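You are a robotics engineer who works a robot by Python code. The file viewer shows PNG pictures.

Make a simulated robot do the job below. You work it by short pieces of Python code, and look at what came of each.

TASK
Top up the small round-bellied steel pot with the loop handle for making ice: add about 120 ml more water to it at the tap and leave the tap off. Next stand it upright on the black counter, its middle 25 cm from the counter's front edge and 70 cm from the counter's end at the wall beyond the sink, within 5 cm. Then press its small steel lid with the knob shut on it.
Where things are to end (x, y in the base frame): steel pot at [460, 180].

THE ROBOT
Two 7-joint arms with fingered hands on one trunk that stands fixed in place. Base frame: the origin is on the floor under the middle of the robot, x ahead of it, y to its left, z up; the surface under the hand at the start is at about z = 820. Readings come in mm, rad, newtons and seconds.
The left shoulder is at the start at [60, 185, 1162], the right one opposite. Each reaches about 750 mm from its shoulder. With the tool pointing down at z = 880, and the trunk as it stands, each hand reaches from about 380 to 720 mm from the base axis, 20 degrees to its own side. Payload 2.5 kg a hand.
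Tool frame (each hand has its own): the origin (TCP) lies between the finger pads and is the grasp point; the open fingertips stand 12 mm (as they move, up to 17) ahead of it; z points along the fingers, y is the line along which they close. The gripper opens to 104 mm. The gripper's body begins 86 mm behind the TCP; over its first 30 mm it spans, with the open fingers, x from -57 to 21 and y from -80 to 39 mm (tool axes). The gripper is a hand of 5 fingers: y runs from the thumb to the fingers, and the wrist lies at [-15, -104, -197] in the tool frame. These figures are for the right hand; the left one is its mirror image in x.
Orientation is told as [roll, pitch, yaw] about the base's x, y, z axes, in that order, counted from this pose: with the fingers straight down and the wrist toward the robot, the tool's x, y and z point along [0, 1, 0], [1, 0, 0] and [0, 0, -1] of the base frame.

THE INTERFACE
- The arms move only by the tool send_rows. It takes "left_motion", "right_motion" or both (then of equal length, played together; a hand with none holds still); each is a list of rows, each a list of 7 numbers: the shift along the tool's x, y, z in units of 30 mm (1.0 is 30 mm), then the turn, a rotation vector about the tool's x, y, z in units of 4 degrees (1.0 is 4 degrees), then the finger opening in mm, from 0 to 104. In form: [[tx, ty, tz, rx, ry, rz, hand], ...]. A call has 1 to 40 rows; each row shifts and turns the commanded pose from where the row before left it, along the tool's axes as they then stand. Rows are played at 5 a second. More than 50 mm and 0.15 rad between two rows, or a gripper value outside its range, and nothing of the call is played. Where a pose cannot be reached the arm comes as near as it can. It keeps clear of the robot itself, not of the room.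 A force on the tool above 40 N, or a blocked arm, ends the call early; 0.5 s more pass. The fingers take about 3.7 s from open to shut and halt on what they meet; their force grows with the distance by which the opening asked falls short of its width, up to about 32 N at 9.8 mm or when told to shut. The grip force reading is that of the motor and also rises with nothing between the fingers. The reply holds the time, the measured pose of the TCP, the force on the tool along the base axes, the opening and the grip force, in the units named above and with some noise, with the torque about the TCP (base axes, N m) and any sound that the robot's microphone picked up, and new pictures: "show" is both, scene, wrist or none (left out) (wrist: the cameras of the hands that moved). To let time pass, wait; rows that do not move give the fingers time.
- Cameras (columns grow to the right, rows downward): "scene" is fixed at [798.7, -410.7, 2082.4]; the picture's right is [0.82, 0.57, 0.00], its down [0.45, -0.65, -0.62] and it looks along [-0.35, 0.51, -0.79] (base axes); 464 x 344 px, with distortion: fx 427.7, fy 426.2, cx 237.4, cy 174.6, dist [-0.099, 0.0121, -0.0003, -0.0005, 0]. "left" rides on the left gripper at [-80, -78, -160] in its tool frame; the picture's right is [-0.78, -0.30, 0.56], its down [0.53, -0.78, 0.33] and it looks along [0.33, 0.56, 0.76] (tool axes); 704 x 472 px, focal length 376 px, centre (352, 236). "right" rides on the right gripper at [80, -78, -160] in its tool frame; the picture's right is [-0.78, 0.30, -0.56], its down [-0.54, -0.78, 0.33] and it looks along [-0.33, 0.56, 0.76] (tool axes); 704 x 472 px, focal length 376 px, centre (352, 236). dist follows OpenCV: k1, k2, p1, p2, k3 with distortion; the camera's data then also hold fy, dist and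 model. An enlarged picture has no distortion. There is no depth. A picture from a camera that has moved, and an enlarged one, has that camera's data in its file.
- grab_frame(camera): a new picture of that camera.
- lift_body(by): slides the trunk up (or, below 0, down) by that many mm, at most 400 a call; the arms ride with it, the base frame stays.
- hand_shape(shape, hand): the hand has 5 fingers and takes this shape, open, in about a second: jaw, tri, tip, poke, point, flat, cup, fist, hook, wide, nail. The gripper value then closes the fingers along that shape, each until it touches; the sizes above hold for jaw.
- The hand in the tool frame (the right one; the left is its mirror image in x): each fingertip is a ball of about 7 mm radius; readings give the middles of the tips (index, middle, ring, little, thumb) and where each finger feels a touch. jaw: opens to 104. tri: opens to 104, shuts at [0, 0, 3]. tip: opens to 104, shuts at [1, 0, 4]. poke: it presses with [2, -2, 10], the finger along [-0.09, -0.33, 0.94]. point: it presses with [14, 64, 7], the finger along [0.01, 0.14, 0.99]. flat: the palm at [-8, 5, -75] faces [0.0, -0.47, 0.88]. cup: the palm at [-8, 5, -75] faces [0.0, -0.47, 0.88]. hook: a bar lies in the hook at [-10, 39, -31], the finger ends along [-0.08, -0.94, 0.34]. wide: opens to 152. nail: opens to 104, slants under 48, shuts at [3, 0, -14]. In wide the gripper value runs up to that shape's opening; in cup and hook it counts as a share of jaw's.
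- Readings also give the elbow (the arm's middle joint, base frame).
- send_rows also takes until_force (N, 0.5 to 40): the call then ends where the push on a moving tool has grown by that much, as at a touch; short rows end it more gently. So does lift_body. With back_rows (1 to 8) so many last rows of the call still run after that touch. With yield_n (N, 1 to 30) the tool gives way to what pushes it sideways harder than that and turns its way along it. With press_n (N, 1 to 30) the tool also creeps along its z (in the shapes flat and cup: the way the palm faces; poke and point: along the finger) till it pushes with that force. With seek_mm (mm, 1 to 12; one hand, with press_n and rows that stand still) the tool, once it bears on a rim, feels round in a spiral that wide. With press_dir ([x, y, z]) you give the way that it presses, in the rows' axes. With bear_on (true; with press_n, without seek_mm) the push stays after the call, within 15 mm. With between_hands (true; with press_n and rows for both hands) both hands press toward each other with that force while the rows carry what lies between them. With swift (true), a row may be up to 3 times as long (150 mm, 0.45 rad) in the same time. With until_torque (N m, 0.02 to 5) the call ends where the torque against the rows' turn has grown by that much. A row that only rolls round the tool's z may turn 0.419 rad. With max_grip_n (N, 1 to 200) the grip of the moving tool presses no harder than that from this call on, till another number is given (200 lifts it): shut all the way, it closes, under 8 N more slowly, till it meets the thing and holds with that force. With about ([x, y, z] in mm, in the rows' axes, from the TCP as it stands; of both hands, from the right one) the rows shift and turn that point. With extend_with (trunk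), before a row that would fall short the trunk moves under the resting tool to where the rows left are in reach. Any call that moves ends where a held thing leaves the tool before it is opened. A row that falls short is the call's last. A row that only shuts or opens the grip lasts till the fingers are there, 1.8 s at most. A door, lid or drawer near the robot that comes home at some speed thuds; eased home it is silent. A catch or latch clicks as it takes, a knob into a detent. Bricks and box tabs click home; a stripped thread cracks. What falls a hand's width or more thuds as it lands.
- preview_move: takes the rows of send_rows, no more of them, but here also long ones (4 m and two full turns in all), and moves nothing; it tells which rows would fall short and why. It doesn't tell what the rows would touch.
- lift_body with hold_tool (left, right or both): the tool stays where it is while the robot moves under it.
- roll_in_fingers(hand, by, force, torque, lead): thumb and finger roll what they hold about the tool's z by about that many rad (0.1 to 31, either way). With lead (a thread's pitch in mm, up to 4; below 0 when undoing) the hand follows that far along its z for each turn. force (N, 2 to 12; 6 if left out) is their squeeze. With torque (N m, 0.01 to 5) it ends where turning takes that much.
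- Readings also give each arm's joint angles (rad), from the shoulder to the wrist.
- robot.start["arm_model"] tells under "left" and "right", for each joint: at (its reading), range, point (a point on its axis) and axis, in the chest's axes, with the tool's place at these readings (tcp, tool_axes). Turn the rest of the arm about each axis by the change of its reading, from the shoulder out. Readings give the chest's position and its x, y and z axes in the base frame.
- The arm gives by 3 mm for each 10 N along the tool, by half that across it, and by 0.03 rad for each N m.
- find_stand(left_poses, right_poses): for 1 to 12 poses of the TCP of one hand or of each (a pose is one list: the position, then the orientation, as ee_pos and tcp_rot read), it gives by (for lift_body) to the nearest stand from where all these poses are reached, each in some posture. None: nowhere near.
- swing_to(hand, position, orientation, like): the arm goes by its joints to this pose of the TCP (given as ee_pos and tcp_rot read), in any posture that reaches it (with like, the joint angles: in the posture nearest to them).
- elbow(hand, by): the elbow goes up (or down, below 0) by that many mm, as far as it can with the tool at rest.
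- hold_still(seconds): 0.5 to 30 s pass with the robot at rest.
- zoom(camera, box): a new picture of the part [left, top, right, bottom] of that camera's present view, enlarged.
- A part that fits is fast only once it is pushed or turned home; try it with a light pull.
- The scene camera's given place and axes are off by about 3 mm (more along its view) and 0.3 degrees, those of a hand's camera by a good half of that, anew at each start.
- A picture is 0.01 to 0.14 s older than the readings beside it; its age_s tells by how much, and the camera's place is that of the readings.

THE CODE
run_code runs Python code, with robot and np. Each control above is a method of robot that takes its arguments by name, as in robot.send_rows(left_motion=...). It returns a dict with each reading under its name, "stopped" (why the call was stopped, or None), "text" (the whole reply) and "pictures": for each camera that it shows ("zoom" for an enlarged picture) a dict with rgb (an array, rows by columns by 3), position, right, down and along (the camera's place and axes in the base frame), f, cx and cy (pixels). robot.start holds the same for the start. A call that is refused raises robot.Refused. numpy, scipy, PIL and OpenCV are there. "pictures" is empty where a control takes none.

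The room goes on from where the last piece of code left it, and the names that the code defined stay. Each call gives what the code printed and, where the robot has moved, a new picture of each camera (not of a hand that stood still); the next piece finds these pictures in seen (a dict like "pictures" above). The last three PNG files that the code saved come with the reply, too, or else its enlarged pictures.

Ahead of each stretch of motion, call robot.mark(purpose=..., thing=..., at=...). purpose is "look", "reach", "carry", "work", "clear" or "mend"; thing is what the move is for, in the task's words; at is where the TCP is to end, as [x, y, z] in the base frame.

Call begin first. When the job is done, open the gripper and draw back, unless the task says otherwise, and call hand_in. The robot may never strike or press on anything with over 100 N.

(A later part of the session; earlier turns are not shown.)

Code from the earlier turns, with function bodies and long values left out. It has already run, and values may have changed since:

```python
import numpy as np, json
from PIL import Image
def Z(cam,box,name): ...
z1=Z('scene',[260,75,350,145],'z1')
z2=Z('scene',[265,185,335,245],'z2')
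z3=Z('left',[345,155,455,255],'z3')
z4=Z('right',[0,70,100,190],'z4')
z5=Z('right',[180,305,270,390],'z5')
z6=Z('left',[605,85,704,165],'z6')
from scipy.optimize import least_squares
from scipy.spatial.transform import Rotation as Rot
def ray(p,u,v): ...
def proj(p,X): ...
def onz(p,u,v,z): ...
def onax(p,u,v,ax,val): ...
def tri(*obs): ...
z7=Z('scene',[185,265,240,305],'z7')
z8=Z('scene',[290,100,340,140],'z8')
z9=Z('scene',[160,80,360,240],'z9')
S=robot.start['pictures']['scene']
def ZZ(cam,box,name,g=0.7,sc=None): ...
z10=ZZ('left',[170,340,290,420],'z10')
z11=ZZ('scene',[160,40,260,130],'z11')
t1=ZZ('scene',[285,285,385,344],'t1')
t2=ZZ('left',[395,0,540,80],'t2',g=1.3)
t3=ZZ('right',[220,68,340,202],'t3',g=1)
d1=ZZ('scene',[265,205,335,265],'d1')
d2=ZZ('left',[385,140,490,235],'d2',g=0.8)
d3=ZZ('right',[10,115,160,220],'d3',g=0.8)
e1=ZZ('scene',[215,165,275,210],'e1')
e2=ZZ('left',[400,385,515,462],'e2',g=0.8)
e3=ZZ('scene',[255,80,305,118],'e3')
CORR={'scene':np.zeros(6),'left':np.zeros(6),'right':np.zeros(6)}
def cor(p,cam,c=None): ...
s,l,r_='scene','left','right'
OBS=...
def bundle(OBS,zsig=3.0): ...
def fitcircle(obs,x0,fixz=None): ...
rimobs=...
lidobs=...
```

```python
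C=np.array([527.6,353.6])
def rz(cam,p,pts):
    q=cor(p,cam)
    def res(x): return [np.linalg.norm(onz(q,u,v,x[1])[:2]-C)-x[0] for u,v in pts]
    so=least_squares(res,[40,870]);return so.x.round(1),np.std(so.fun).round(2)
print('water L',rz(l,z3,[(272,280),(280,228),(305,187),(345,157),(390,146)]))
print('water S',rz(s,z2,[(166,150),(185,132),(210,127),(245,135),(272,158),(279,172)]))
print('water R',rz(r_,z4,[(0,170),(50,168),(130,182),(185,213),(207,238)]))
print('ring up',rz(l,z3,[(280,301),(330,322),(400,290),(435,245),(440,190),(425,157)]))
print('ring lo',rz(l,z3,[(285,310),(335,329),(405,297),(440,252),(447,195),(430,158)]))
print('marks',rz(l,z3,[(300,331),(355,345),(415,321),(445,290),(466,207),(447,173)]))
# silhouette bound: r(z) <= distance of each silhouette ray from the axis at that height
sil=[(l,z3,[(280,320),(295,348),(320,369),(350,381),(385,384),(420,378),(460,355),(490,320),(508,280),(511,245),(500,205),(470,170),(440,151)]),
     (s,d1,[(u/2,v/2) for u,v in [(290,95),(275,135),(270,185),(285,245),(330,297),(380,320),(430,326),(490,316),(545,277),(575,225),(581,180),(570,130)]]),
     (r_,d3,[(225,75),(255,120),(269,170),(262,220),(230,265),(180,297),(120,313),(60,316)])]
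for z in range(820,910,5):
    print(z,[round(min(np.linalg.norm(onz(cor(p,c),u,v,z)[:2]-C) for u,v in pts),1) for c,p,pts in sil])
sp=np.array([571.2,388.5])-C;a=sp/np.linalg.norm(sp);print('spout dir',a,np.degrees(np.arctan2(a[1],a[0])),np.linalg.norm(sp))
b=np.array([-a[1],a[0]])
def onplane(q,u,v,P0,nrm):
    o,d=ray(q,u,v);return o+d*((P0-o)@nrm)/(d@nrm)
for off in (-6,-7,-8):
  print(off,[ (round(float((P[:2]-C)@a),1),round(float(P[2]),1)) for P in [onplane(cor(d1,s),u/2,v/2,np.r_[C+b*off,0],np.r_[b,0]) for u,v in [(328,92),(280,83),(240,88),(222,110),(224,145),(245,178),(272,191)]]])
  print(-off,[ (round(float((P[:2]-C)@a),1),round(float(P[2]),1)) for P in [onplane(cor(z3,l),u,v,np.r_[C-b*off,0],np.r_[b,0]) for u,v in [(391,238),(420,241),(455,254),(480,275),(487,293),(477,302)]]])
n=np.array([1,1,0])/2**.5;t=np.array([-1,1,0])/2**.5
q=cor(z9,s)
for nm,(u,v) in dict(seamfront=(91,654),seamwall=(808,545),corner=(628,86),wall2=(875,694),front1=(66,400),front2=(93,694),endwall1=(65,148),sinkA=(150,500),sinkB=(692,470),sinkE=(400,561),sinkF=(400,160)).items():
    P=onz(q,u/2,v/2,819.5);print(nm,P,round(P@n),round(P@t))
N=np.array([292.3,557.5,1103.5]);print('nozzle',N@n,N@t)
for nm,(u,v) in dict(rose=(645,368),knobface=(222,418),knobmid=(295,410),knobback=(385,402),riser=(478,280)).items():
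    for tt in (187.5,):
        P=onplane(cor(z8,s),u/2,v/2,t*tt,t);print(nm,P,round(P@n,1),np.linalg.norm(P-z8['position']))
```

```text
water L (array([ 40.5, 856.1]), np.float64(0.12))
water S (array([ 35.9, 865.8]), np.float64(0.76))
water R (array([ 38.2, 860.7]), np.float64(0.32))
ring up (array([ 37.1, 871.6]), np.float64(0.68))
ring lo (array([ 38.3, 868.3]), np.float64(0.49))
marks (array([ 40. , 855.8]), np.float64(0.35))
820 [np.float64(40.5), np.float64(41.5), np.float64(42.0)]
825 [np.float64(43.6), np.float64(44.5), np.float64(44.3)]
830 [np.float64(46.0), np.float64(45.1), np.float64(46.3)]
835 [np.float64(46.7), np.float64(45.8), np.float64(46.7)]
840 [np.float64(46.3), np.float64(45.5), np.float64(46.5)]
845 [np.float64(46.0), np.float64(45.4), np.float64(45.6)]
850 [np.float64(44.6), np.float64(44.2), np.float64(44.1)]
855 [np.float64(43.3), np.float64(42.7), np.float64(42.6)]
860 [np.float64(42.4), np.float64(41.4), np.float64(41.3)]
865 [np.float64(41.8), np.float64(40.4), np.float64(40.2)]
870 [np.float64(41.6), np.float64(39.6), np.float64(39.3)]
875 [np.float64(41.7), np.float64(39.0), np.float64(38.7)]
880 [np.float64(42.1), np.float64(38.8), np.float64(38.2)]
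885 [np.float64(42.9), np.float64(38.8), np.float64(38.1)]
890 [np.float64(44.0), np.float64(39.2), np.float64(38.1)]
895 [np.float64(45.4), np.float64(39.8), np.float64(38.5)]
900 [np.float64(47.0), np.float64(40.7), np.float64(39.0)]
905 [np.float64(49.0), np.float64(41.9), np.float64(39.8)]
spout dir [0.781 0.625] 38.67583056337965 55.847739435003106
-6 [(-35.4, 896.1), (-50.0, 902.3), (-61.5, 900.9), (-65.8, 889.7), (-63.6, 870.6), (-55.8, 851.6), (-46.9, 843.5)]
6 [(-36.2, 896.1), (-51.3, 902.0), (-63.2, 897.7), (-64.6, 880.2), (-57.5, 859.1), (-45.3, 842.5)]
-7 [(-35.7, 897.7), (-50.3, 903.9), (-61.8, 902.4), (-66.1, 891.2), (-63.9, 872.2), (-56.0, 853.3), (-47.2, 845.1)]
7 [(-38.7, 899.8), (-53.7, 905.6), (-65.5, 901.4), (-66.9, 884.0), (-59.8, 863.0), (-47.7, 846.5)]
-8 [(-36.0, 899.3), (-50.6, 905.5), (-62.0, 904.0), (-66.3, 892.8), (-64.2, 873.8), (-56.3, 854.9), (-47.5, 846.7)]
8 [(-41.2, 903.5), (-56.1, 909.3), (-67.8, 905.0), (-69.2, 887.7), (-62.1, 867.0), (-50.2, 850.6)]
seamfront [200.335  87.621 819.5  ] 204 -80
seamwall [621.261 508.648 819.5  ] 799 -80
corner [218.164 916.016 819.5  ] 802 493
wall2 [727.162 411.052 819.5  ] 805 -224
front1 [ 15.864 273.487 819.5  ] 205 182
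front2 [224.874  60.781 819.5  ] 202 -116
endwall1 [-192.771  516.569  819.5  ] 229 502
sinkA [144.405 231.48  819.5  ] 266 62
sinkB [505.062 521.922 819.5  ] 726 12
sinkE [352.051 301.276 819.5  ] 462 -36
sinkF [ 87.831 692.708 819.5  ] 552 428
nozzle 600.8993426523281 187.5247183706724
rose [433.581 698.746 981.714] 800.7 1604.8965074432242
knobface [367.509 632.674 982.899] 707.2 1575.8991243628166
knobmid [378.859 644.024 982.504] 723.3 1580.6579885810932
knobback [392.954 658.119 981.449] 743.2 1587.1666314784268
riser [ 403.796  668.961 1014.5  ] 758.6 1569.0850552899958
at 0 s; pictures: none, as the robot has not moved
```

```python
AM=robot.start['arm_model']
R0m=np.array([[0,1,0],[1,0,0],[0,0,-1.]]).T
def rpy2R(rpy): return Rot.from_euler('xyz',rpy).as_matrix()@R0m
def R2rpy(R): return Rot.from_matrix(R@R0m.T).as_euler('xyz')
def Ryaw(deg): return rpy2R([0,0,np.radians(deg)])
CH=np.array(robot.start['chest position']);CA=np.array(robot.start['chest axes']).T
def rodr(a,th):
    K=np.array([[0,-a[2],a[1]],[a[2],0,-a[0]],[-a[1],a[0],0]]);return np.eye(3)+np.sin(th)*K+(1-np.cos(th))*K@K
def fk(hand,q,ch=None):
    m=AM[hand];R=CA.copy();p=(CH if ch is None else np.array(ch)).copy();pts=[];axs=[]
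    for i in range(7):
        a=np.array(m['axis'][i]);a=a/np.linalg.norm(a);c=np.array(m['point'][i])
        pts.append(R@c+p);axs.append(R@a)
        Ri=rodr(a,q[i]-m['at'][i]);p=p+R@(c-Ri@c);R=R@Ri
    return R@np.array(m['tcp'])+p,R@np.array(m['tool_axes']).T,np.array(pts),np.array(axs)
def ik(hand,P,R,q0,ch=None,it=60,center=0.02):
    rg=np.array(AM[hand]['range']);q=np.array(q0,float);mid=rg.mean(1);half=(rg[:,1]-rg[:,0])/2
    for k in range(it):
        p,Rc,pts,axs=fk(hand,q,ch)
        e=np.r_[(P-p)/200,Rot.from_matrix(R@Rc.T).as_rotvec()]
        if k>3 and np.linalg.norm(e)<1e-3: break
        J=np.r_[np.cross(axs,p-pts).T/200,axs.T]
        Ji=J.T@np.linalg.inv(J@J.T+0.002*np.eye(6))
        dq=Ji@e+(np.eye(7)-Ji@J)@(-center*((q-mid)/half)**3*5)*(k<4)
        dq*=min(1,0.3/np.abs(dq).max())
        q=np.clip(q+dq,rg[:,0]+.02,rg[:,1]-.02)
    return q,np.linalg.norm(e[:3])*200,np.linalg.norm(e[3:])
print(fk('left',robot.start['left_joint angles'])[:3])
up=np.array([0,0,1.])
def W(nn,tt,z): return n*nn+t*tt+up*z
def NT(P): return np.array([P@n,P@t,P[2]])
# can the right hand hold the pot (by its handle) under the nozzle?
for az in (60,75,90):
    zt=np.array([np.cos(np.radians(az+28)),np.sin(np.radians(az+28)),0]);Rr=np.c_[up,np.cross(zt,up),zt]
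    P=np.array([292,557,1000.])-60*np.array([np.cos(np.radians(az)),np.sin(np.radians(az)),0])
    print(az,robot.find_stand(right_poses=[list(P)+list(R2rpy(Rr))])['text'])
print(robot.find_stand(left_poses=[[527,353,890,0,0,-0.7],[292,557,685,0,0,0.6],[460,180,890,0,0,-0.7]])['text'])
# nozzle tilt and sink floor
print(proj(cor(e3,s),np.array([N,N+[0,0,10],N+[0,0,20],N+[0,0,25]]))*2, proj(cor(z10,l),np.array([N,N+[0,0,10],N+[0,0,20],N+[0,0,25]])))
print('drain ring',fitcircle([(s,e1,[(u/2,v/2) for u,v in [(320,338),(452,232),(582,338),(450,445),(360,262),(545,412)]]),(l,e2,[(230,215),(325,111),(455,262),(360,369),(265,325),(420,165)])],[209,510,612,38]))
```

```text
(array([ 222.397,  308.531, 1232.607]), array([[-0.001,  1.   ,  0.001],
       [ 1.   ,  0.001,  0.001],
       [ 0.001,  0.001, -1.   ]]), array([[  59.601,  125.301, 1161.387],
       [  59.601,  185.501, 1161.385],
       [  19.773,  250.771, 1187.92 ],
       [ -62.33 ,  403.165, 1266.451],
       [  -7.14 ,  387.277, 1327.9  ],
       [ 117.696,  323.251, 1429.744],
       [ 150.827,  323.287, 1385.791]]))
60 by: None
75 by: None
90 by: None
by: -100.0
[[373.375 412.415]
 [377.42  372.026]
 [381.508 331.191]
 [383.57  310.604]] [[335.878 240.487]
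 [291.613 238.339]
 [245.643 236.107]
 [221.987 234.959]]
drain ring (array([208.7, 510.4, 611.7,  36.3]), np.float64(0.35))
at 0 s; pictures: scene
```

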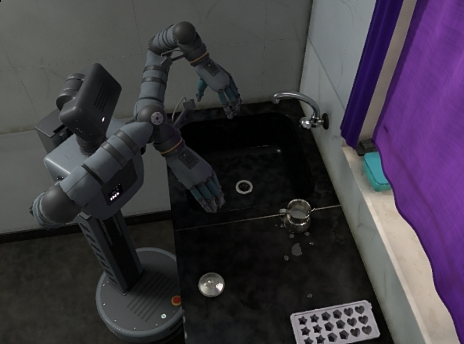

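```python
from PIL import ImageDraw
def seg(a,b,ra,rb,k):
    a=np.array(a,float);b=np.array(b,float)
    return [np.r_[a+(b-a)*u,ra+(rb-ra)*u] for u in np.linspace(0,1,k)]
def handsph(w=104,hand='left'):
    h=w/2+7;S_=[]
    S_+=seg([15,-104,-197],[15,-70,-152],40,35,3)
    for x0,x1,y1,z1 in ((0,-12,26,-72),(10,10,29,-74),(20,30,26,-76),(30,47,20,-82)):
        S_+=seg([x0,-50,-132],[x1,y1,z1],20,12,6)
    for (x1,y1,z1),(x2,z2) in zip(((-12,26,-72),(10,29,-74),(30,26,-76),(47,20,-82)),((-6,3),(11,4),(28,0),(43,-18))):
        pip=[(x1+x2)/2,0.5*h+28,z2-42]
        S_+=seg([x1,y1,z1],pip,11,10,3)+seg(pip,[x2,h,z2],10,7.5,4)
    S_+=seg([0,-38,-100],[0,-0.5*h-22,-48],20,12,4)+seg([0,-0.5*h-22,-48],[0,-h,3],11,8,4)
    S_+=[np.r_[-84,-84,-168,23]]+seg([-80,-85,-170],[-20,-85,-172],9,9,4)+seg([-85,-100,-190],[-20,-100,-190],7,7,4)
    S_=np.array(S_)
    if hand=='right': S_[:,0]*=-1
    return S_
def world_sph(hand,P,R,q,ch=None,w=104):
    H=handsph(w,hand);H[:,:3]=H[:,:3]@R.T+P
    if q is None: return H
    pts=fk(hand,q,ch)[2]
    return np.r_[H,np.array(seg(pts[1],pts[3],50,50,6)+seg(pts[3],pts[5],50,40,7))]
def overlay(p,cam,sph,name,sc=2):
    q=cor(p,cam);im=Image.fromarray((255*(p['rgb']/255.)**.7).astype(np.uint8));im=im.resize((im.width*sc,im.height*sc),Image.LANCZOS);d=ImageDraw.Draw(im)
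    for x in sph:
        dep=(x[:3]-q['position'])@q['along']
        if dep<20: continue
        u,v=proj(q,x[:3])[0]*sc;rr=x[3]*q['f']/dep*sc
        d.ellipse([u-rr,v-rr,u+rr,v+rr],outline=(255,0,0))
    im.save(name+'.png')
PL=np.array(robot.start['left_ee_pos']);RL=rpy2R(robot.start['left_tcp_rot'])
overlay(z11,s,world_sph('left',PL,RL,None),'o1')
# the tap
sp_pts=[onplane(cor(z1,s),u,v,t*187.5,t) for u,v in [(283,215),(287,180),(275,150),(245,125),(205,108),(165,99),(125,97),(97,103),(86,120),(86,135)]]
print([NT(p).round() for p in sp_pts])
TAP=[]
for a_,b_ in zip(sp_pts[:-1],sp_pts[1:]): TAP+=seg(a_,b_,14,14,3)[:-1]
TAP+=[np.r_[N+[0,0,8],12]]+seg(W(745,187.5,982),W(790,187.5,982),19,19,4)+seg(W(760,187.5,995),W(760,187.5,1012),17,17,2)
TAP=np.array(TAP)
overlay(z1,s,TAP,'o2')
overlay(S,s,np.r_[world_sph('left',PL,RL,robot.start['left_joint angles'])],'o3')
```

```text
[array([ 760.,  188., 1004.]), array([ 757.,  187., 1039.]), array([ 743.,  188., 1071.]), array([ 717.,  187., 1098.]), array([ 686.,  188., 1118.]), array([ 656.,  187., 1131.]), array([ 627.,  187., 1137.]), array([ 608.,  188., 1135.]), array([ 601.,  187., 1120.]), array([ 603.,  188., 1107.])]
at 0 s; pictures: o1.png, o2.png, o3.png
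```

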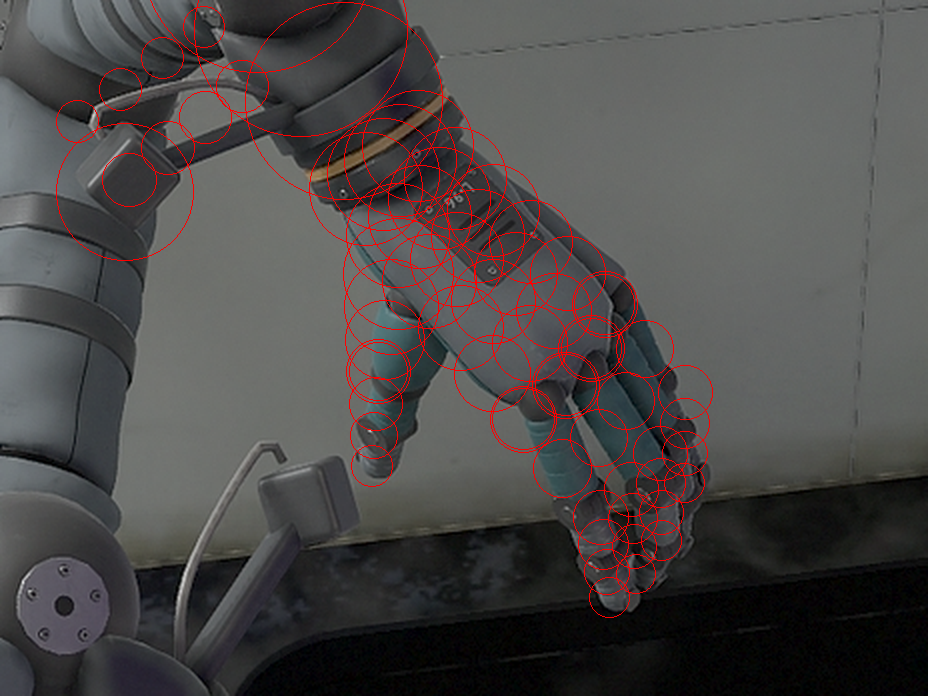

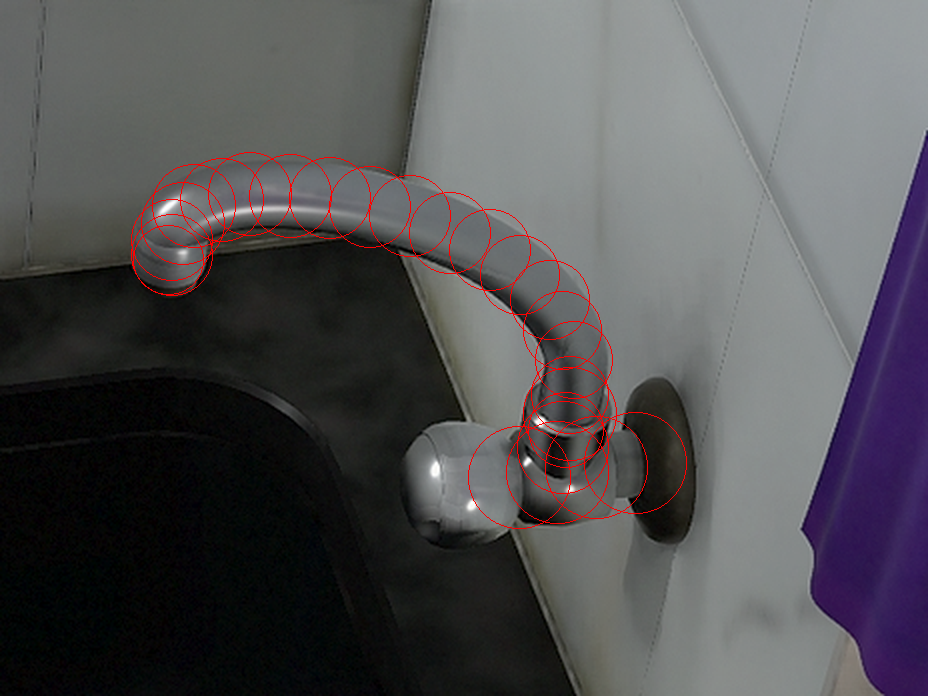

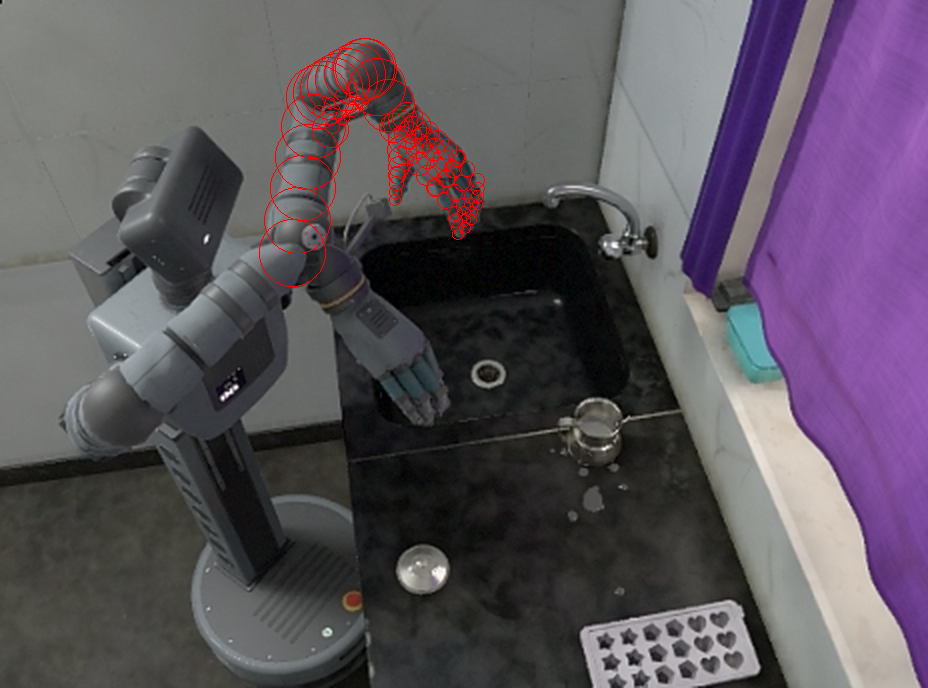

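```python
K=W(723,187.5,982.5);POTS=np.array([N[0],N[1],690.])
def envdist(sph):
    nn=sph[:,:3]@n;tt=sph[:,:3]@t;z=sph[:,2];rr=sph[:,3]
    # counter with the sink's hole
    qn=np.abs(nn-496)-(222-60);qt=np.abs(tt-196)-(224-60)
    inside=-(np.hypot(np.maximum(qn,0),np.maximum(qt,0))+np.minimum(np.maximum(qn,qt),0)-60)
    hd=np.maximum(np.maximum(inside,203-nn),0)
    dc=np.where(z>820,np.hypot(hd,z-820),np.where(hd>0,np.minimum(hd,np.where(inside>0,z-610,1e3)),z-820))-rr
    dw=np.minimum(797-nn,497-tt)-rr
    dt=(np.linalg.norm(sph[:,None,:3]-TAP[None,:,:3],axis=2)-TAP[None,:,3]).min(1)-rr
    dk=np.linalg.norm(sph[:,:3]-K,axis=1)-25-rr
    ds=np.where(z<1110,np.hypot(sph[:,0]-N[0],sph[:,1]-N[1])-rr,999)
    o=S['position'];d=POTS-o;d=d/np.linalg.norm(d);v=sph[:,:3]-o
    dv=np.linalg.norm(v-np.outer(v@d,d),axis=1)-rr
    return dict(counter=int(dc.min()),wall=int(dw.min()),tap=int(dt.min()),knob=int(dk.min()),stream=int(ds.min()),view=int(dv.min()))
def Rknob(a,b,th):
    R=np.c_[t,up,n]
    return rodr(-n,np.radians(th))@R@rodr([0,1,0],np.radians(a))@rodr([1,0,0],np.radians(b))
q0=np.array(robot.start['left_joint angles'])
for dz in (0,-100,-150):
  ch=CH+[0,0,dz]
  for yaw in (-51,-30,-20,95):
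    q,e,er=ik('left',np.array([527,353,888.]),Ryaw(yaw),q0,ch);print(dz,'pot',yaw,q.round(2),round(e,1))
  for yaw in (20,45,70):
    q,e,er=ik('left',np.array([292,557,680.]),Ryaw(yaw),q0,ch);print(dz,'sink',yaw,q.round(2),round(e,1),envdist(world_sph('left',np.array([292,557,680.]),Ryaw(yaw),q,ch)))
qs=ik('left',np.array([292,557,680.]),Ryaw(45),q0,CH+[0,0,-100])[0]
ch=CH+[0,0,-100]
for a_ in (-45,-30,0,45):
    for th in (-90,-60,-30,0,30,60,90):
        R=Rknob(a_,0,th);q,e,er=ik('left',K,R,qs,ch)
        print(a_,th,q.round(2),round(e,1),round(er,2),envdist(world_sph('left',K,R,q,ch,46)))
```

```text
0 pot -51 [ 1.07  0.9  -0.87  0.87  1.72 -1.28 -1.12] 0.2
0 pot -30 [ 0.92  1.03 -0.81  1.2   1.54 -1.05 -0.56] 0.1
0 pot -20 [ 0.85  1.06 -0.77  1.32  1.38 -1.   -0.28] 0.0
0 pot 95 [-1.13  2.55  0.58  1.13  1.67 -1.31  2.21] 75.8
0 sink 20 [ 1.11  1.28 -2.55  1.1   1.63  0.39  0.57] 0.1 {'counter': 36, 'wall': 115, 'tap': 125, 'knob': 176, 'stream': -6, 'view': 23}
0 sink 45 [ 1.21  1.29 -2.55  1.28 -0.31 -0.37  2.84] 0.1 {'counter': 50, 'wall': 129, 'tap': 123, 'knob': 183, 'stream': -6, 'view': 29}
0 sink 70 [ 1.27  1.22 -2.55  1.33  0.42 -0.57  2.56] 0.2 {'counter': 51, 'wall': 130, 'tap': 113, 'knob': 180, 'stream': -6, 'view': -15}
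-100 pot -51 [ 1.17  0.85 -0.53  0.93  1.44 -1.6  -0.97] 0.2
-100 pot -30 [ 0.99  0.93 -0.44  1.24  1.31 -1.45 -0.49] 0.0
-100 pot -20 [ 0.93  0.95 -0.41  1.36  1.21 -1.42 -0.26] 0.0
-100 pot 95 [-1.13  2.55  0.83  1.12  1.55 -1.6   2.08] 15.8
-100 sink 20 [ 1.7   1.81 -2.39  1.47  1.59 -0.23  0.03] 0.1 {'counter': 36, 'wall': 115, 'tap': 192, 'knob': 176, 'stream': -6, 'view': 23}
-100 sink 45 [ 1.77  1.81 -2.44  1.64  0.62 -0.53  1.32] 0.0 {'counter': 50, 'wall': 129, 'tap': 192, 'knob': 183, 'stream': -6, 'view': 29}
-100 sink 70 [ 1.49  1.65 -2.23  1.68  0.6  -0.85  1.89] 0.1 {'counter': 51, 'wall': 130, 'tap': 171, 'knob': 182, 'stream': -6, 'view': -15}
-150 pot -51 [ 1.31  0.81 -0.52  0.87  1.38 -1.71 -0.94] 0.0
-150 pot -30 [-0.84  2.16  0.64  1.2   2.42 -0.91 -0.67] 0.0
-150 pot -20 [-0.77  2.14  0.59  1.32  2.24 -0.82 -0.36] 0.0
-150 pot 95 [-1.12  2.55  0.96  1.07  1.48 -1.74  1.99] 7.8
-150 sink 20 [ 1.63  1.93 -2.11  1.59  1.5  -0.44  0.05] 0.1 {'counter': 36, 'wall': 115, 'tap': 200, 'knob': 176, 'stream': -6, 'view': 23}
-150 sink 45 [ 1.57  1.9  -2.08  1.75  0.81 -0.64  1.12] 0.0 {'counter': 50, 'wall': 123, 'tap': 202, 'knob': 183, 'stream': -6, 'view': 29}
-150 sink 70 [ 1.37  1.77 -1.93  1.79  0.71 -0.97  1.7 ] 0.0 {'counter': 51, 'wall': 130, 'tap': 190, 'knob': 182, 'stream': -6, 'view': -15}
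-45 -90 [ 1.56  1.73 -1.26  1.07  2.07 -1.1  -1.82] 0.0 0.0 {'counter': 148, 'wall': 46, 'tap': 5, 'knob': -2, 'stream': 29, 'view': 196}
-45 -60 [ 0.76  1.78 -1.15  0.83  0.25  1.1   0.8 ] 0.0 0.0 {'counter': 137, 'wall': 46, 'tap': -3, 'knob': -2, 'stream': 44, 'view': 215}
-45 -30 [ 1.86  1.59 -2.55  0.58  0.93  1.4   0.77] 0.2 0.0 {'counter': 115, 'wall': 46, 'tap': -6, 'knob': -2, 'stream': 55, 'view': 203}
-45 0 [ 2.95  2.06 -2.55  0.5   0.04  1.34  1.13] 56.7 0.16 {'counter': 25, 'wall': 46, 'tap': 1, 'knob': -2, 'stream': 58, 'view': 152}
-45 30 [ 2.95  2.26 -2.55  0.65  0.4   1.24  1.14] 80.8 0.23 {'counter': 39, 'wall': 46, 'tap': 6, 'knob': -2, 'stream': 33, 'view': 98}
-45 60 [ 2.95  2.43 -2.55  0.91  0.85  1.13  1.  ] 103.9 0.27 {'counter': -1, 'wall': 46, 'tap': 6, 'knob': -2, 'stream': -24, 'view': 15}
-45 90 [ 2.95  2.51 -2.55  1.21  1.4   1.17  0.74] 145.1 0.34 {'counter': -18, 'wall': 46, 'tap': 5, 'knob': -2, 'stream': 29, 'view': -13}
-30 -90 [ 0.28  2.13 -1.04  1.33  0.65  0.66  0.15] 0.1 0.0 {'counter': 148, 'wall': 52, 'tap': 7, 'knob': -2, 'stream': 15, 'view': 186}
-30 -60 [ 1.68  1.92 -1.75  1.18  0.03  0.76  0.64] 0.0 0.0 {'counter': 138, 'wall': 52, 'tap': 3, 'knob': -2, 'stream': 27, 'view': 198}
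-30 -30 [ 2.63  2.11 -2.22  1.07 -0.17  0.88  0.87] 0.0 0.0 {'counter': 81, 'wall': 52, 'tap': 0, 'knob': -2, 'stream': 36, 'view': 157}
-30 0 [ 2.95  2.3  -2.33  1.03  0.01  0.89  0.91] 0.2 0.0 {'counter': 30, 'wall': 52, 'tap': 4, 'knob': -2, 'stream': 39, 'view': 115}
-30 30 [ 2.95  2.36 -2.55  1.1   0.73  0.9   0.67] 18.2 0.04 {'counter': 13, 'wall': 52, 'tap': 7, 'knob': -2, 'stream': 7, 'view': 83}
-30 60 [ 2.95  2.48 -2.55  1.26  1.21  0.92  0.5 ] 66.8 0.14 {'counter': -13, 'wall': 52, 'tap': 7, 'knob': -2, 'stream': -18, 'view': 20}
-30 90 [ 2.95  2.48 -2.55  1.47  1.77  1.13  0.32] 122.7 0.24 {'counter': -14, 'wall': 52, 'tap': 6, 'knob': -2, 'stream': 15, 'view': -14}
0 -90 [ 2.48  2.2  -2.04  1.5  -0.96  0.57  0.5 ] 0.0 0.0 {'counter': 71, 'wall': 62, 'tap': 8, 'knob': -2, 'stream': 5, 'view': 162}
0 -60 [ 2.95  2.44 -2.08  1.44 -1.    0.68  0.64] 0.1 0.0 {'counter': -1, 'wall': 62, 'tap': 8, 'knob': -2, 'stream': 3, 'view': 110}
0 -30 [ 2.39  2.13 -2.45  1.44 -2.02 -0.73  2.59] 0.0 0.0 {'counter': 83, 'wall': 62, 'tap': 8, 'knob': -2, 'stream': -2, 'view': 60}
0 0 [ 2.8   2.39 -2.51  1.49 -1.96 -0.65  2.66] 0.0 0.0 {'counter': 8, 'wall': 62, 'tap': 8, 'knob': -2, 'stream': -15, 'view': 34}
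0 30 [ 2.95  2.49 -2.55  1.58 -1.54 -0.75  2.55] 16.9 0.03 {'counter': -15, 'wall': 62, 'tap': 8, 'knob': -2, 'stream': -16, 'view': 42}
0 60 [ 2.95  2.43 -2.55  1.7  -1.06 -1.06  2.55] 66.6 0.12 {'counter': -2, 'wall': 62, 'tap': 8, 'knob': -2, 'stream': -6, 'view': 36}
0 90 [ 2.82  1.99 -2.55  1.82 -0.39 -1.54  2.98] 104.1 0.21 {'counter': 105, 'wall': 62, 'tap': 8, 'knob': -2, 'stream': 5, 'view': 45}
45 -90 [ 1.31  1.4  -2.55  0.86 -1.33 -1.71  1.66] 0.1 0.0 {'counter': 31, 'wall': 60, 'tap': 7, 'knob': -2, 'stream': 7, 'view': 129}
45 -60 [ 1.29  1.25 -2.55  0.96 -0.85 -1.9   1.85] 0.1 0.0 {'counter': 31, 'wall': 60, 'tap': 7, 'knob': -2, 'stream': -22, 'view': 58}
45 -30 [ 1.42  1.18 -2.5   1.13 -0.51 -1.99  2.04] 1.3 0.01 {'counter': 31, 'wall': 60, 'tap': 7, 'knob': -2, 'stream': 14, 'view': -5}
45 0 [ 1.66  1.15 -2.5   1.31 -0.15 -1.99  2.26] 6.3 0.03 {'counter': 58, 'wall': 60, 'tap': 6, 'knob': -2, 'stream': 27, 'view': -22}
45 30 [ 1.97  1.18 -2.55  1.46  0.2  -1.95  2.47] 0.1 0.0 {'counter': 105, 'wall': 60, 'tap': 7, 'knob': -2, 'stream': 20, 'view': 1}
45 60 [ 2.23  1.31 -2.46  1.54  0.43 -1.82  2.55] 0.0 0.0 {'counter': 137, 'wall': 60, 'tap': 7, 'knob': -2, 'stream': 15, 'view': 56}
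45 90 [ 2.23  1.51 -2.09  1.55  0.63 -1.71  2.52] 0.1 0.0 {'counter': 135, 'wall': 60, 'tap': 7, 'knob': -2, 'stream': 7, 'view': 135}
at 0 s; pictures: none, as the robot has not moved
```

```python
def pk1(a,u,v):
    u=u-a*(a@u);v=v-a*(a@v);return np.arctan2(a@np.cross(u,v),u@v)
def dec3(a1,a2,a3,R):
    v=R@a3;u=a3;c=a1@a2
    al=(c*(a2@u)-a1@v)/(c*c-1);be=(c*(a1@v)-a2@u)/(c*c-1);cr=np.cross(a1,a2)
    g2=(1-al*al-be*be-2*al*be*c)/(cr@cr)
    if g2<0: return []
    out=[]
    for g in (g2**.5,-g2**.5):
        z=al*a1+be*a2+g*cr;t2=pk1(a2,u,z);t1=pk1(a1,z,v)
        R3=(rodr(a1,t1)@rodr(a2,t2)).T@R;out.append([t1,t2,pk1(a3,a2,R3@a2)])
    return out
def ikall(hand,P,R,ch=None,step=5):
    m=AM[hand];ch=CH if ch is None else ch
    A=np.array(m['axis']);A=A/np.linalg.norm(A,axis=1)[:,None];pt=np.array(m['point']);at=np.array(m['at']);rg=np.array(m['range']);mid=rg.mean(1)
    T0=np.array(m['tool_axes']).T;Rc=CA.T@R;Pc=CA.T@(P-ch)
    w=Pc+Rc@T0.T@(pt[5]-np.array(m['tcp']));sh=pt[1];D=np.linalg.norm(w-sh);u=(w-sh)/D
    g=np.linspace(0.25,rg[3,1],60);ds=[np.linalg.norm(pt[3]+rodr(A[3],x-at[3])@(pt[5]-pt[3])-sh) for x in g]
    if D>max(ds) or D<min(ds): return []
    q4=np.interp(D,ds[::-1],g[::-1]);R4=rodr(A[3],q4-at[3]);w0=pt[3]+R4@(pt[5]-pt[3])-sh;w0/=np.linalg.norm(w0)
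    e0=pt[3]-sh;e0=e0-w0*(e0@w0);e0/=np.linalg.norm(e0);F0=np.c_[w0,e0,np.cross(w0,e0)]
    e1=up-u*(u@up);e1/=np.linalg.norm(e1);sg=-1 if hand=='left' else 1
    out=[]
    for ph in range(-180,180,step):
        e=rodr(u,sg*np.radians(ph))@e1;Rs=np.c_[u,e,np.cross(u,e)]@F0.T
        for d1_ in dec3(A[0],A[1],A[2],Rs):
            for d2_ in dec3(A[4],A[5],A[6],(Rs@R4).T@Rc@T0.T):
                q=at+np.r_[d1_,q4-at[3],d2_];q=(q-mid+np.pi)%(2*np.pi)-np.pi+mid
                mg=np.minimum(q-rg[:,0],rg[:,1]-q).min()
                if mg>0: out.append((ph,q,mg))
    return out
def summ(hand,P,R,ch,w=104,env=True):
    so=ikall(hand,P,R,ch,10);txt=''
    for sgn in (-1,1):
        x=[o for o in so if o[1][5]*sgn>0]
        if x:
            b_=max(x,key=lambda o:o[2]);txt+=f' | {sgn}: ph {min(o[0] for o in x)}..{max(o[0] for o in x)} best {b_[0]} m{b_[2]:.2f} {b_[1].round(1)}'
    if so and env:
        b_=max(so,key=lambda o:o[2]);txt+=str(list(envdist(world_sph(hand,P,R,b_[1],ch,w)).values()))
    return txt
print('now',summ('left',PL,RL,CH))
for dz in (0,-100):
    ch=CH+[0,0,dz]
    for yaw in (-51,-30): print(dz,'pot',yaw,summ('left',np.array([527,353,888.]),Ryaw(yaw),ch))
    for yaw in (-51,-30): print(dz,'goal',yaw,summ('left',np.array([460,180,888.]),Ryaw(yaw),ch))
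    for yaw in (0,20,45,70): print(dz,'sink',yaw,summ('left',np.array([292,557,680.]),Ryaw(yaw),ch))
    for a_ in (-30,-20):
        for th in (-150,-120,-90,-60,-30,0,20):
            print(dz,a_,th,summ('left',K,Rknob(a_,0,th),ch,46))
```

```text
now  | -1: ph 90..140 best 110 m0.33 [ 1.   2.2 -0.   2.   2.3 -1.6  0.3] | 1: ph 100..140 best 120 m0.30 [ 1.   2.1  0.1  2.  -0.9  1.7 -2.7][292, 117, 218, 373, 999, 196]
0 pot -51  | -1: ph -180..170 best 100 m0.82 [ 1.2  0.9 -1.2  0.9  1.9 -1.2 -1.1] | 1: ph -180..170 best 80 m0.83 [ 1.4  1.  -1.7  0.9 -0.9  1.1  1.9][56, 108, 85, 175, 119, 28]
0 pot -30  | -1: ph -180..170 best 90 m1.05 [ 1.2  1.1 -1.4  1.2  1.8 -0.9 -0.6] | 1: ph -180..170 best 150 m0.56 [ 0.7  0.7 -0.   1.2 -2.2  1.4  2.4][56, 106, 79, 184, 93, -4]
0 goal -51  | -1: ph -180..170 best 90 m0.75 [ 1.3  1.1 -1.5  1.8  1.6 -0.8 -0.3] | 1: ph -180..170 best 150 m0.39 [ 0.5  0.5 -0.1  1.8 -2.2  1.6  2.6][56, 278, 107, 247, 145, -7]
0 goal -30  | -1: ph -180..170 best 80 m0.58 [ 1.6  1.1 -1.9  1.9  1.2 -0.7  0.5] | 1: ph -180..170 best 70 m0.38 [ 1.8  1.  -2.2  1.9 -2.   0.6 -2.5][56, 276, 108, 261, 213, 29]
0 sink 0  | -1: ph -180..170 best 90 m0.80 [-0.3  1.   0.   0.8  2.  -0.7 -1.3] | 1: ph -180..170 best 30 m0.80 [ 0.4  1.3 -1.6  0.8  0.5  0.5  1.2][35, 114, 147, 164, -6, 14]
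0 sink 20  | -1: ph -180..170 best 140 m0.97 [-0.2  0.6  0.7  1.1  1.  -0.8 -0.7] | 1: ph -180..170 best 40 m1.06 [ 0.1  1.4 -1.1  1.1  0.9  0.1  0.9][36, 115, 160, 176, -6, 23]
0 sink 45  | -1: ph -180..170 best 50 m1.03 [-0.1  1.3 -0.8  1.3  0.2 -0.3  1.9] | 1: ph -90..170 best 100 m0.27 [-0.4  0.9  0.2  1.3 -2.6  0.6 -2.4][50, 129, 165, 183, -6, 29]
0 sink 70  | -1: ph -180..170 best 60 m1.05 [ 0.   1.3 -0.8  1.3  0.4 -0.7  2. ] | 1: ph -140..90 best 40 m0.15 [ 0.8  1.3 -1.9  1.3 -2.7  0.6 -0.9][51, 130, 162, 182, -6, -15]
0 -30 -150  | -1: ph -180..170 best 80 m0.86 [ 1.1  1.7 -1.3  1.6  1.  -0.9 -1.4] | 1: ph -150..150 best 70 m0.74 [ 0.5  1.8 -0.8  1.6 -2.1  0.8  1.8][124, 52, -2, -2, 7, 159]
0 -30 -120  | -1: ph -180..170 best 130 m0.85 [-0.3  1.   0.9  1.5  1.1 -1.1 -1.9] | 1: ph -180..170 best 130 m0.82 [-0.3  1.   0.9  1.5 -2.   1.1  1.2][134, 52, -23, -2, -18, 171]
0 -30 -90  | -1: ph -180..170 best 140 m0.90 [-0.3  0.9  1.   1.3  1.5 -1.1 -2.1] | 1: ph -180..170 best 140 m0.90 [-0.3  0.9  1.   1.3 -1.6  1.1  1.1][148, 52, 7, -2, 15, 186]
0 -30 -60  | -1: ph -180..170 best 150 m0.80 [-0.1  0.9  1.   1.   1.9 -1.1 -2.2] | 1: ph -180..170 best 140 m0.92 [-0.2  0.9  1.   1.  -1.   1.   0.9][138, 52, 3, -2, 27, 198]
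0 -30 -30  | -1: ph -180..170 best 170 m0.68 [ 0.1  0.8  1.2  0.7  2.1 -1.3 -2.2] | 1: ph -180..170 best 60 m0.68 [-0.3  1.3 -0.3  0.7  1.   1.3  0.3][112, 52, 0, -2, 36, 157]
0 -30 0  | -1: ph -180..170 best -180 m0.34 [ 0.3  0.8  1.2  0.4  2.4 -1.4 -2.2] | 1: ph -180..170 best -180 m0.34 [ 0.3  0.8  1.2  0.4 -0.8  1.4  0.9][94, 52, 4, -2, 39, 115]
0 -30 20 
0 -20 -150  | -1: ph -180..170 best 130 m0.81 [-0.2  1.   0.7  1.7  0.7 -1.2 -2.1] | 1: ph -130..170 best 70 m0.64 [ 0.9  1.8 -1.2  1.7 -2.2  0.6  1.8][122, 56, -4, -2, -7, 157]
0 -20 -120  | -1: ph -180..170 best 140 m0.85 [-0.2  0.9  0.9  1.6  1.1 -1.1 -2.2] | 1: ph -180..170 best 140 m0.81 [-0.2  0.9  0.9  1.6 -2.1  1.1  1. ][134, 56, 1, -2, -9, 166]
0 -20 -90  | -1: ph -180..170 best 150 m0.74 [-0.2  0.8  1.1  1.4  1.5 -1.  -2.3] | 1: ph -180..170 best 150 m0.97 [-0.2  0.8  1.1  1.4 -1.6  1.   0.9][116, 56, 8, -2, 10, 177]
0 -20 -60  | -1: ph -180..170 best -180 m0.70 [ 0.2  0.6  1.3  1.1  1.6 -1.3 -2.3] | 1: ph -180..170 best 150 m1.00 [-0.2  0.8  1.   1.1 -1.1  1.   0.8][109, 56, 6, -2, 18, 169]
0 -20 -30  | -1: ph -180..170 best -170 m0.73 [ 0.3  0.6  1.4  0.9  1.8 -1.3 -2.3] | 1: ph -180..170 best 130 m0.89 [-0.2  0.8  0.7  0.9 -0.2  1.   0.5][117, 56, 5, -2, 23, 125]
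0 -20 0  | -1: ph -180..170 best -160 m0.76 [ 0.4  0.5  1.4  0.8  2.1 -1.2 -2.1] | 1: ph -180..170 best -180 m0.76 [ 0.2  0.5  1.2  0.8 -0.7  1.1  0.9][84, 56, 6, -2, 20, 88]
0 -20 20  | -1: ph -180..140 best -140 m0.77 [ 0.5  0.4  1.6  0.8  2.  -1.2 -2. ] | 1: ph -180..170 best -180 m0.77 [ 0.2  0.5  1.1  0.8 -0.4  1.   0.9][74, 56, 8, -2, 5, 73]
-100 pot -51  | -1: ph -180..170 best 90 m0.72 [ 1.7  1.  -1.6  0.9  2.1 -1.3 -1. ] | 1: ph -180..170 best 90 m0.75 [ 1.7  1.  -1.6  0.9 -1.   1.3  2.1][56, 108, 86, 167, 95, 28]
-100 pot -30  | -1: ph -180..170 best 90 m0.93 [ 1.7  1.1 -1.6  1.2  1.9 -1.  -0.5] | 1: ph -180..170 best -50 m0.44 [2.  0.  2.1 1.2 1.6 1.3 1.4][56, 106, 81, 177, 90, -4]
-100 goal -51  | -1: ph -40..160 best 90 m0.71 [ 1.7  1.1 -1.6  1.8  1.8 -1.  -0.2] | 1: ph -40..160 best 60 m0.34 [-0.8  2.2  0.6  1.8 -0.9  0.6  2.7][56, 278, 110, 228, 118, -7]
-100 goal -30  | -1: ph 40..160 best 80 m0.54 [ 2.   1.1 -2.   2.   1.5 -0.9  0.4] | 1: ph 40..130 best 70 m0.26 [ 2.2  1.  -2.3  2.  -1.6  0.7 -2.7][56, 276, 110, 245, 123, 29]
-100 sink 0  | -1: ph -180..170 best 130 m0.82 [-0.3  0.8  0.8  1.3  1.2 -1.1 -0.9] | 1: ph -180..170 best 40 m0.88 [ 0.7  1.7 -1.7  1.3  0.1  0.4  1.5][35, 114, 168, 164, -6, 14]
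-100 sink 20  | -1: ph -180..170 best 140 m0.86 [-0.3  0.6  0.9  1.5  0.9 -1.1 -0.4] | 1: ph -180..170 best 40 m0.85 [ 0.6  1.7 -1.6  1.5  0.1  0.   1.8][-15, 115, 200, 176, -6, 23]
-100 sink 45  | -1: ph -180..170 best 140 m0.85 [-0.3  0.6  0.8  1.6  0.5 -1.1  0.2] | 1: ph -120..170 best 100 m0.40 [-0.7  0.9  0.6  1.6 -2.5  0.8 -2.4][-25, 129, 205, 183, -6, 29]
-100 sink 70  | -1: ph -180..170 best 50 m0.83 [ 0.1  1.6 -1.   1.7  0.6 -0.8  2. ] | 1: ph -150..120 best 50 m0.33 [ 0.1  1.6 -1.   1.7 -2.5  0.8 -1.1][51, 130, 160, 182, -6, -15]
-100 -30 -150  | -1: ph -180..170 best 90 m0.82 [ 0.8  1.7 -0.7  1.6  1.1 -1.1 -1.6] | 1: ph -150..160 best 90 m0.82 [ 0.8  1.7 -0.7  1.6 -2.   1.1  1.5][124, 52, -2, -2, 7, 159]
-100 -30 -120  | -1: ph -180..170 best 110 m0.76 [ 2.   1.8 -1.6  1.5  1.4 -1.1 -1.8] | 1: ph -180..170 best -50 m0.77 [ 2.2  0.4  1.8  1.5  1.8  1.2 -0.3][134, 52, -23, -2, -18, 162]
-100 -30 -90  | -1: ph -180..170 best 140 m0.82 [-0.3  1.1  1.1  1.3  1.6 -1.2 -1.9] | 1: ph -180..170 best 140 m0.82 [-0.3  1.1  1.1  1.3 -1.6  1.2  1.3][110, 52, 7, -2, 15, 186]
-100 -30 -60  | -1: ph -180..170 best 150 m0.88 [-0.2  1.   1.1  1.2  1.9 -1.1 -1.9] | 1: ph -180..170 best 150 m0.88 [-0.2  1.   1.1  1.2 -1.3  1.1  1.2][76, 52, 3, -2, 27, 198]
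-100 -30 -30  | -1: ph -180..170 best 170 m0.85 [ 0.1  0.8  1.2  1.1  2.  -1.2 -1.9] | 1: ph -180..170 best 150 m1.00 [-0.1  0.9  1.1  1.1 -0.8  1.   1.2][47, 52, 0, -2, 36, 157]
-100 -30 0  | -1: ph -180..170 best -160 m0.80 [ 0.4  0.6  1.4  1.   1.9 -1.2 -1.7] | 1: ph -180..170 best 150 m1.00 [-0.1  0.8  0.9  1.  -0.3  0.9  1.1][19, 52, 4, -2, 39, 115]
-100 -30 20  | -1: ph -180..170 best -150 m0.86 [ 0.5  0.5  1.5  1.1  2.  -1.1 -1.6] | 1: ph -180..170 best 140 m1.03 [-0.1  0.7  0.7  1.1  0.3  0.9  0.8][10, 52, 7, -2, 24, 92]
-100 -20 -150  | -1: ph -180..170 best 100 m0.77 [ 1.7  1.8 -1.5  1.7  1.1 -1.1 -1.8] | 1: ph -140..170 best 100 m0.77 [ 1.7  1.8 -1.5  1.7 -2.1  1.1  1.3][122, 56, -4, -2, -7, 157]
-100 -20 -120  | -1: ph -180..170 best 140 m0.75 [-0.2  1.1  1.   1.6  1.2 -1.3 -2. ] | 1: ph -180..170 best 140 m0.75 [-0.2  1.1  1.   1.6 -2.   1.3  1.1][99, 56, 1, -2, -9, 166]
-100 -20 -90  | -1: ph -180..170 best 150 m0.86 [-0.2  1.   1.1  1.4  1.5 -1.1 -2. ] | 1: ph -180..170 best 150 m0.86 [-0.2  1.   1.1  1.4 -1.7  1.1  1.1][69, 56, 8, -2, 10, 177]
-100 -20 -60  | -1: ph -180..170 best 150 m0.95 [-0.2  0.9  1.1  1.3  1.9 -1.  -2. ] | 1: ph -180..170 best 150 m0.95 [-0.2  0.9  1.1  1.3 -1.2  1.   1.1][43, 56, 6, -2, 18, 169]
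-100 -20 -30  | -1: ph -180..170 best -180 m0.94 [ 0.2  0.7  1.3  1.2  1.8 -1.1 -1.9] | 1: ph -180..170 best 160 m1.11 [-0.   0.7  1.1  1.2 -1.   0.9  1.1][12, 56, 5, -2, 23, 125]
-100 -20 0  | -1: ph -180..170 best -160 m0.86 [ 0.4  0.5  1.4  1.2  1.9 -1.  -1.8] | 1: ph -180..170 best 150 m1.04 [-0.1  0.7  0.9  1.2 -0.2  0.7  0.9][-7, 56, 6, -2, 20, 88]
-100 -20 20  | -1: ph -180..150 best -120 m0.74 [ 0.8  0.3  1.7  1.3  1.5 -1.2 -1.6] | 1: ph -180..170 best 150 m1.00 [-0.1  0.6  0.8  1.3  0.3  0.6  0.6][-19, 56, 8, -2, 5, 73]
at 0 s; pictures: none, as the robot has not moved
```

```python
from scipy.interpolate import PchipInterpolator
from scipy.spatial.transform import RotationSpline
ST=dict(robot.start)
def upd(r,show=True,hands=('left',)):
    ST.update({k:v for k,v in r.items() if k!='pictures'})
    if show:
        for ln in r['text'].split('\n'):
            if ln.startswith('chest axes') or ln.startswith('trunk travel'): continue
            if any(ln.startswith(h) for h in ('left','right') if h not in hands): continue
            print(ln)
    return r
def pose(hand): return np.array(ST[hand+'_ee_pos'],float),rpy2R(ST[hand+'_tcp_rot'])
def path(wps,v=30,w=0.1,ease=3,minrows=2):
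    # wps: (P,R,width); smooth curve, eased at both ends; v mm and w rad a row at most
    Ps=np.array([x[0] for x in wps],float);Rs=Rot.from_matrix([x[1] for x in wps]);ws=[x[2] for x in wps]
    dl=np.maximum(np.linalg.norm(np.diff(Ps,axis=0),axis=1)/v,(Rs[:-1].inv()*Rs[1:]).magnitude()/w)+1e-6
    u=np.r_[0,np.cumsum(dl)];fp=PchipInterpolator(u,Ps)
    Rm=Rs[len(wps)//2];fr=PchipInterpolator(u,(Rs*Rm.inv()).as_rotvec())
    uu=np.linspace(0,u[-1],600);pp=fp(uu);rr=Rot.from_rotvec(fr(uu))*Rm
    L=np.r_[0,np.cumsum(np.maximum(np.linalg.norm(np.diff(pp,axis=0),axis=1)/v,(rr[:-1].inv()*rr[1:]).magnitude()/w)+1e-9)]
    k=minrows
    while True:
        i=np.arange(k);sp=np.minimum(1,np.minimum(i+0.6,k-i-0.4)/max(ease,0.5))
        if sp.sum()>=L[-1]: break
        k+=1
    us=np.interp(np.cumsum(sp)/sp.sum()*L[-1],L,uu)
    return [(fp(x),(Rot.from_rotvec(fr(x))*Rm).as_matrix(),float(np.interp(x,u,ws))) for x in us]
def torows(P,R,seq):
    rows=[]
    for p,r,wd in seq:
        rows.append([float(x) for x in np.r_[R.T@(p-P)/30,np.degrees(Rot.from_matrix(R.T@r).as_rotvec())/4,wd]]);P,R=p,r
    return rows
def plan(hand,wps,w0=None,**kw):
    P,R=pose(hand);seq=path([(P,R,wps[0][2] if w0 is None else w0)]+list(wps),**kw);return torows(P,R,seq),seq
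def go(hand,rows,show=True,**kw):
    return upd(robot.send_rows(**{hand+'_motion':rows},**kw),show,(hand,))
def prev(hand,rows): print(len(rows),robot.preview_move(**{hand+'_motion':rows})['text'])
Rg=Ryaw(-30);Pg=np.r_[C,896]-Rg[:,0]*1.5
robot.mark(purpose='reach',thing='steel pot',at=[float(x) for x in Pg])
upd(robot.hand_shape(shape='tri',hand='left'))
rows,seq=plan('left',[(Pg+[-40,-5,150],Ryaw(-26),104),(Pg+[0,0,55],Rg,104)],v=42)
prev('left',rows)
for p,r,wd in seq: print(p.round(),envdist(world_sph('left',p,r,None)))
zz=ZZ('scene',[160,40,260,130],'z11')
```

```text
time: 0.9
left_ee_pos: [224.0, 311.6, 1231.8]
left_tcp_rot: [-0.001, 0.001, -0.001]
left_ft_force: [-0.1, 0.2, -0.2]
left_ft_torque: [0.01, 0.02, -0.02]
left_width: 102.4
left_grasp_force: 0.0
left_shape: tri
left_fingertips: [[-8.2, 57.7, 2.7], [9.3, 58.6, 3.2], [24.3, -7.7, -50.4], [36.2, -8.5, -54.9], [-0.1, -58.3, 2.9]]
left_joint angles: [0.983, 2.206, -0.002, 2.046, 2.276, -1.607, 0.377]
left_elbow: [-63.5, 399.6, 1266.5]
chest position: [1.6, 2.5, 1161.4]
14 every row is in reach
left fingertips at the last pose, as now bent (base frame): [[573.0, 314.0, 949.0], [582.0, 329.0, 948.0], [532.0, 376.0, 1002.0], [537.0, 386.0, 1007.0], [476.0, 380.0, 950.0]]
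[ 231.  313. 1230.] {'counter': 401, 'wall': 314, 'tap': 214, 'knob': 369, 'stream': 999, 'view': 188}
[ 251.  315. 1224.] {'counter': 393, 'wall': 314, 'tap': 211, 'knob': 360, 'stream': 999, 'view': 170}
[ 282.  320. 1212.] {'counter': 380, 'wall': 290, 'tap': 210, 'knob': 348, 'stream': 999, 'view': 140}
[ 317.  324. 1196.] {'counter': 364, 'wall': 263, 'tap': 214, 'knob': 335, 'stream': 999, 'view': 107}
[ 351.  329. 1177.] {'counter': 345, 'wall': 237, 'tap': 200, 'knob': 325, 'stream': 999, 'view': 78}
[ 383.  333. 1155.] {'counter': 323, 'wall': 213, 'tap': 191, 'knob': 310, 'stream': 999, 'view': 55}
[ 412.  337. 1131.] {'counter': 299, 'wall': 190, 'tap': 189, 'knob': 289, 'stream': 999, 'view': 47}
[ 440.  341. 1104.] {'counter': 272, 'wall': 170, 'tap': 184, 'knob': 272, 'stream': 207, 'view': 58}
[ 466.  345. 1075.] {'counter': 243, 'wall': 151, 'tap': 172, 'knob': 258, 'stream': 215, 'view': 55}
[ 488.  347. 1044.] {'counter': 212, 'wall': 134, 'tap': 161, 'knob': 249, 'stream': 225, 'view': 46}
[ 506.  350. 1009.] {'counter': 177, 'wall': 121, 'tap': 154, 'knob': 244, 'stream': 234, 'view': 53}
[518. 351. 978.] {'counter': 146, 'wall': 113, 'tap': 151, 'knob': 237, 'stream': 240, 'view': 52}
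[525. 352. 958.] {'counter': 126, 'wall': 108, 'tap': 152, 'knob': 227, 'stream': 235, 'view': 38}
[527. 352. 951.] {'counter': 119, 'wall': 106, 'tap': 153, 'knob': 223, 'stream': 205, 'view': 33}
at 1 s; pictures: scene, z11.png
```

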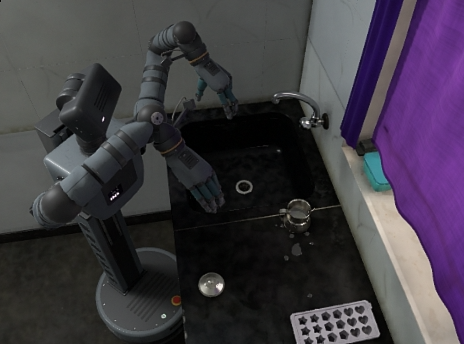

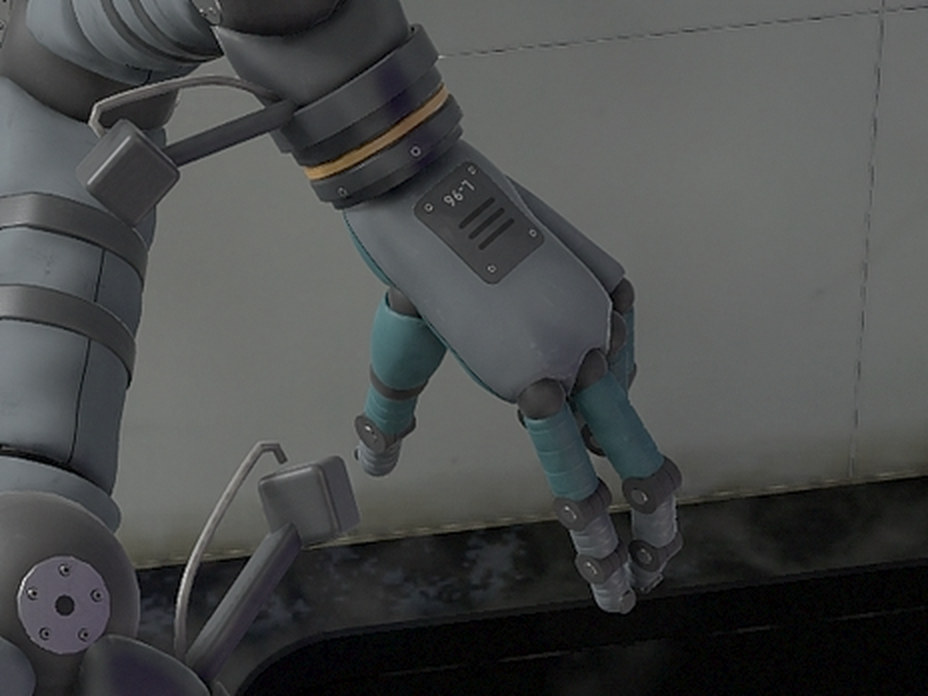

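```python
Pg=np.r_[C,896]-Rg[:,0]*0.3
rows,seq=plan('left',[(Pg+[-40,-5,150],Ryaw(-26),104),(Pg+[0,0,50],Rg,104)],v=42)
r=go('left',rows)
a1=ZZ('left',[230,130,560,400],'a1',g=0.9)
```

```text
time: 4.2
left_ee_pos: [528.6, 351.2, 945.8]
left_tcp_rot: [0.001, 0.002, -0.519]
left_ft_force: [-0.6, -0.2, -0.5]
left_ft_torque: [0.0, -0.03, -0.02]
left_width: 102.4
left_grasp_force: 0.1
left_shape: tri
left_fingertips: [[-8.2, 57.7, 2.7], [9.3, 58.6, 3.2], [24.9, -7.4, -55.2], [35.4, -7.6, -60.3], [-0.8, -59.8, 2.1]]
left_joint angles: [-1.045, 2.115, 0.651, 1.276, 2.421, -0.682, -0.735]
left_elbow: [197.4, 413.2, 1219.3]
left joints allow a turn about the tool's z of: [0.349, -0.524]
chest position: [4.5, 1.7, 1162.2]
at 4 s; pictures: scene, left, a1.png
```

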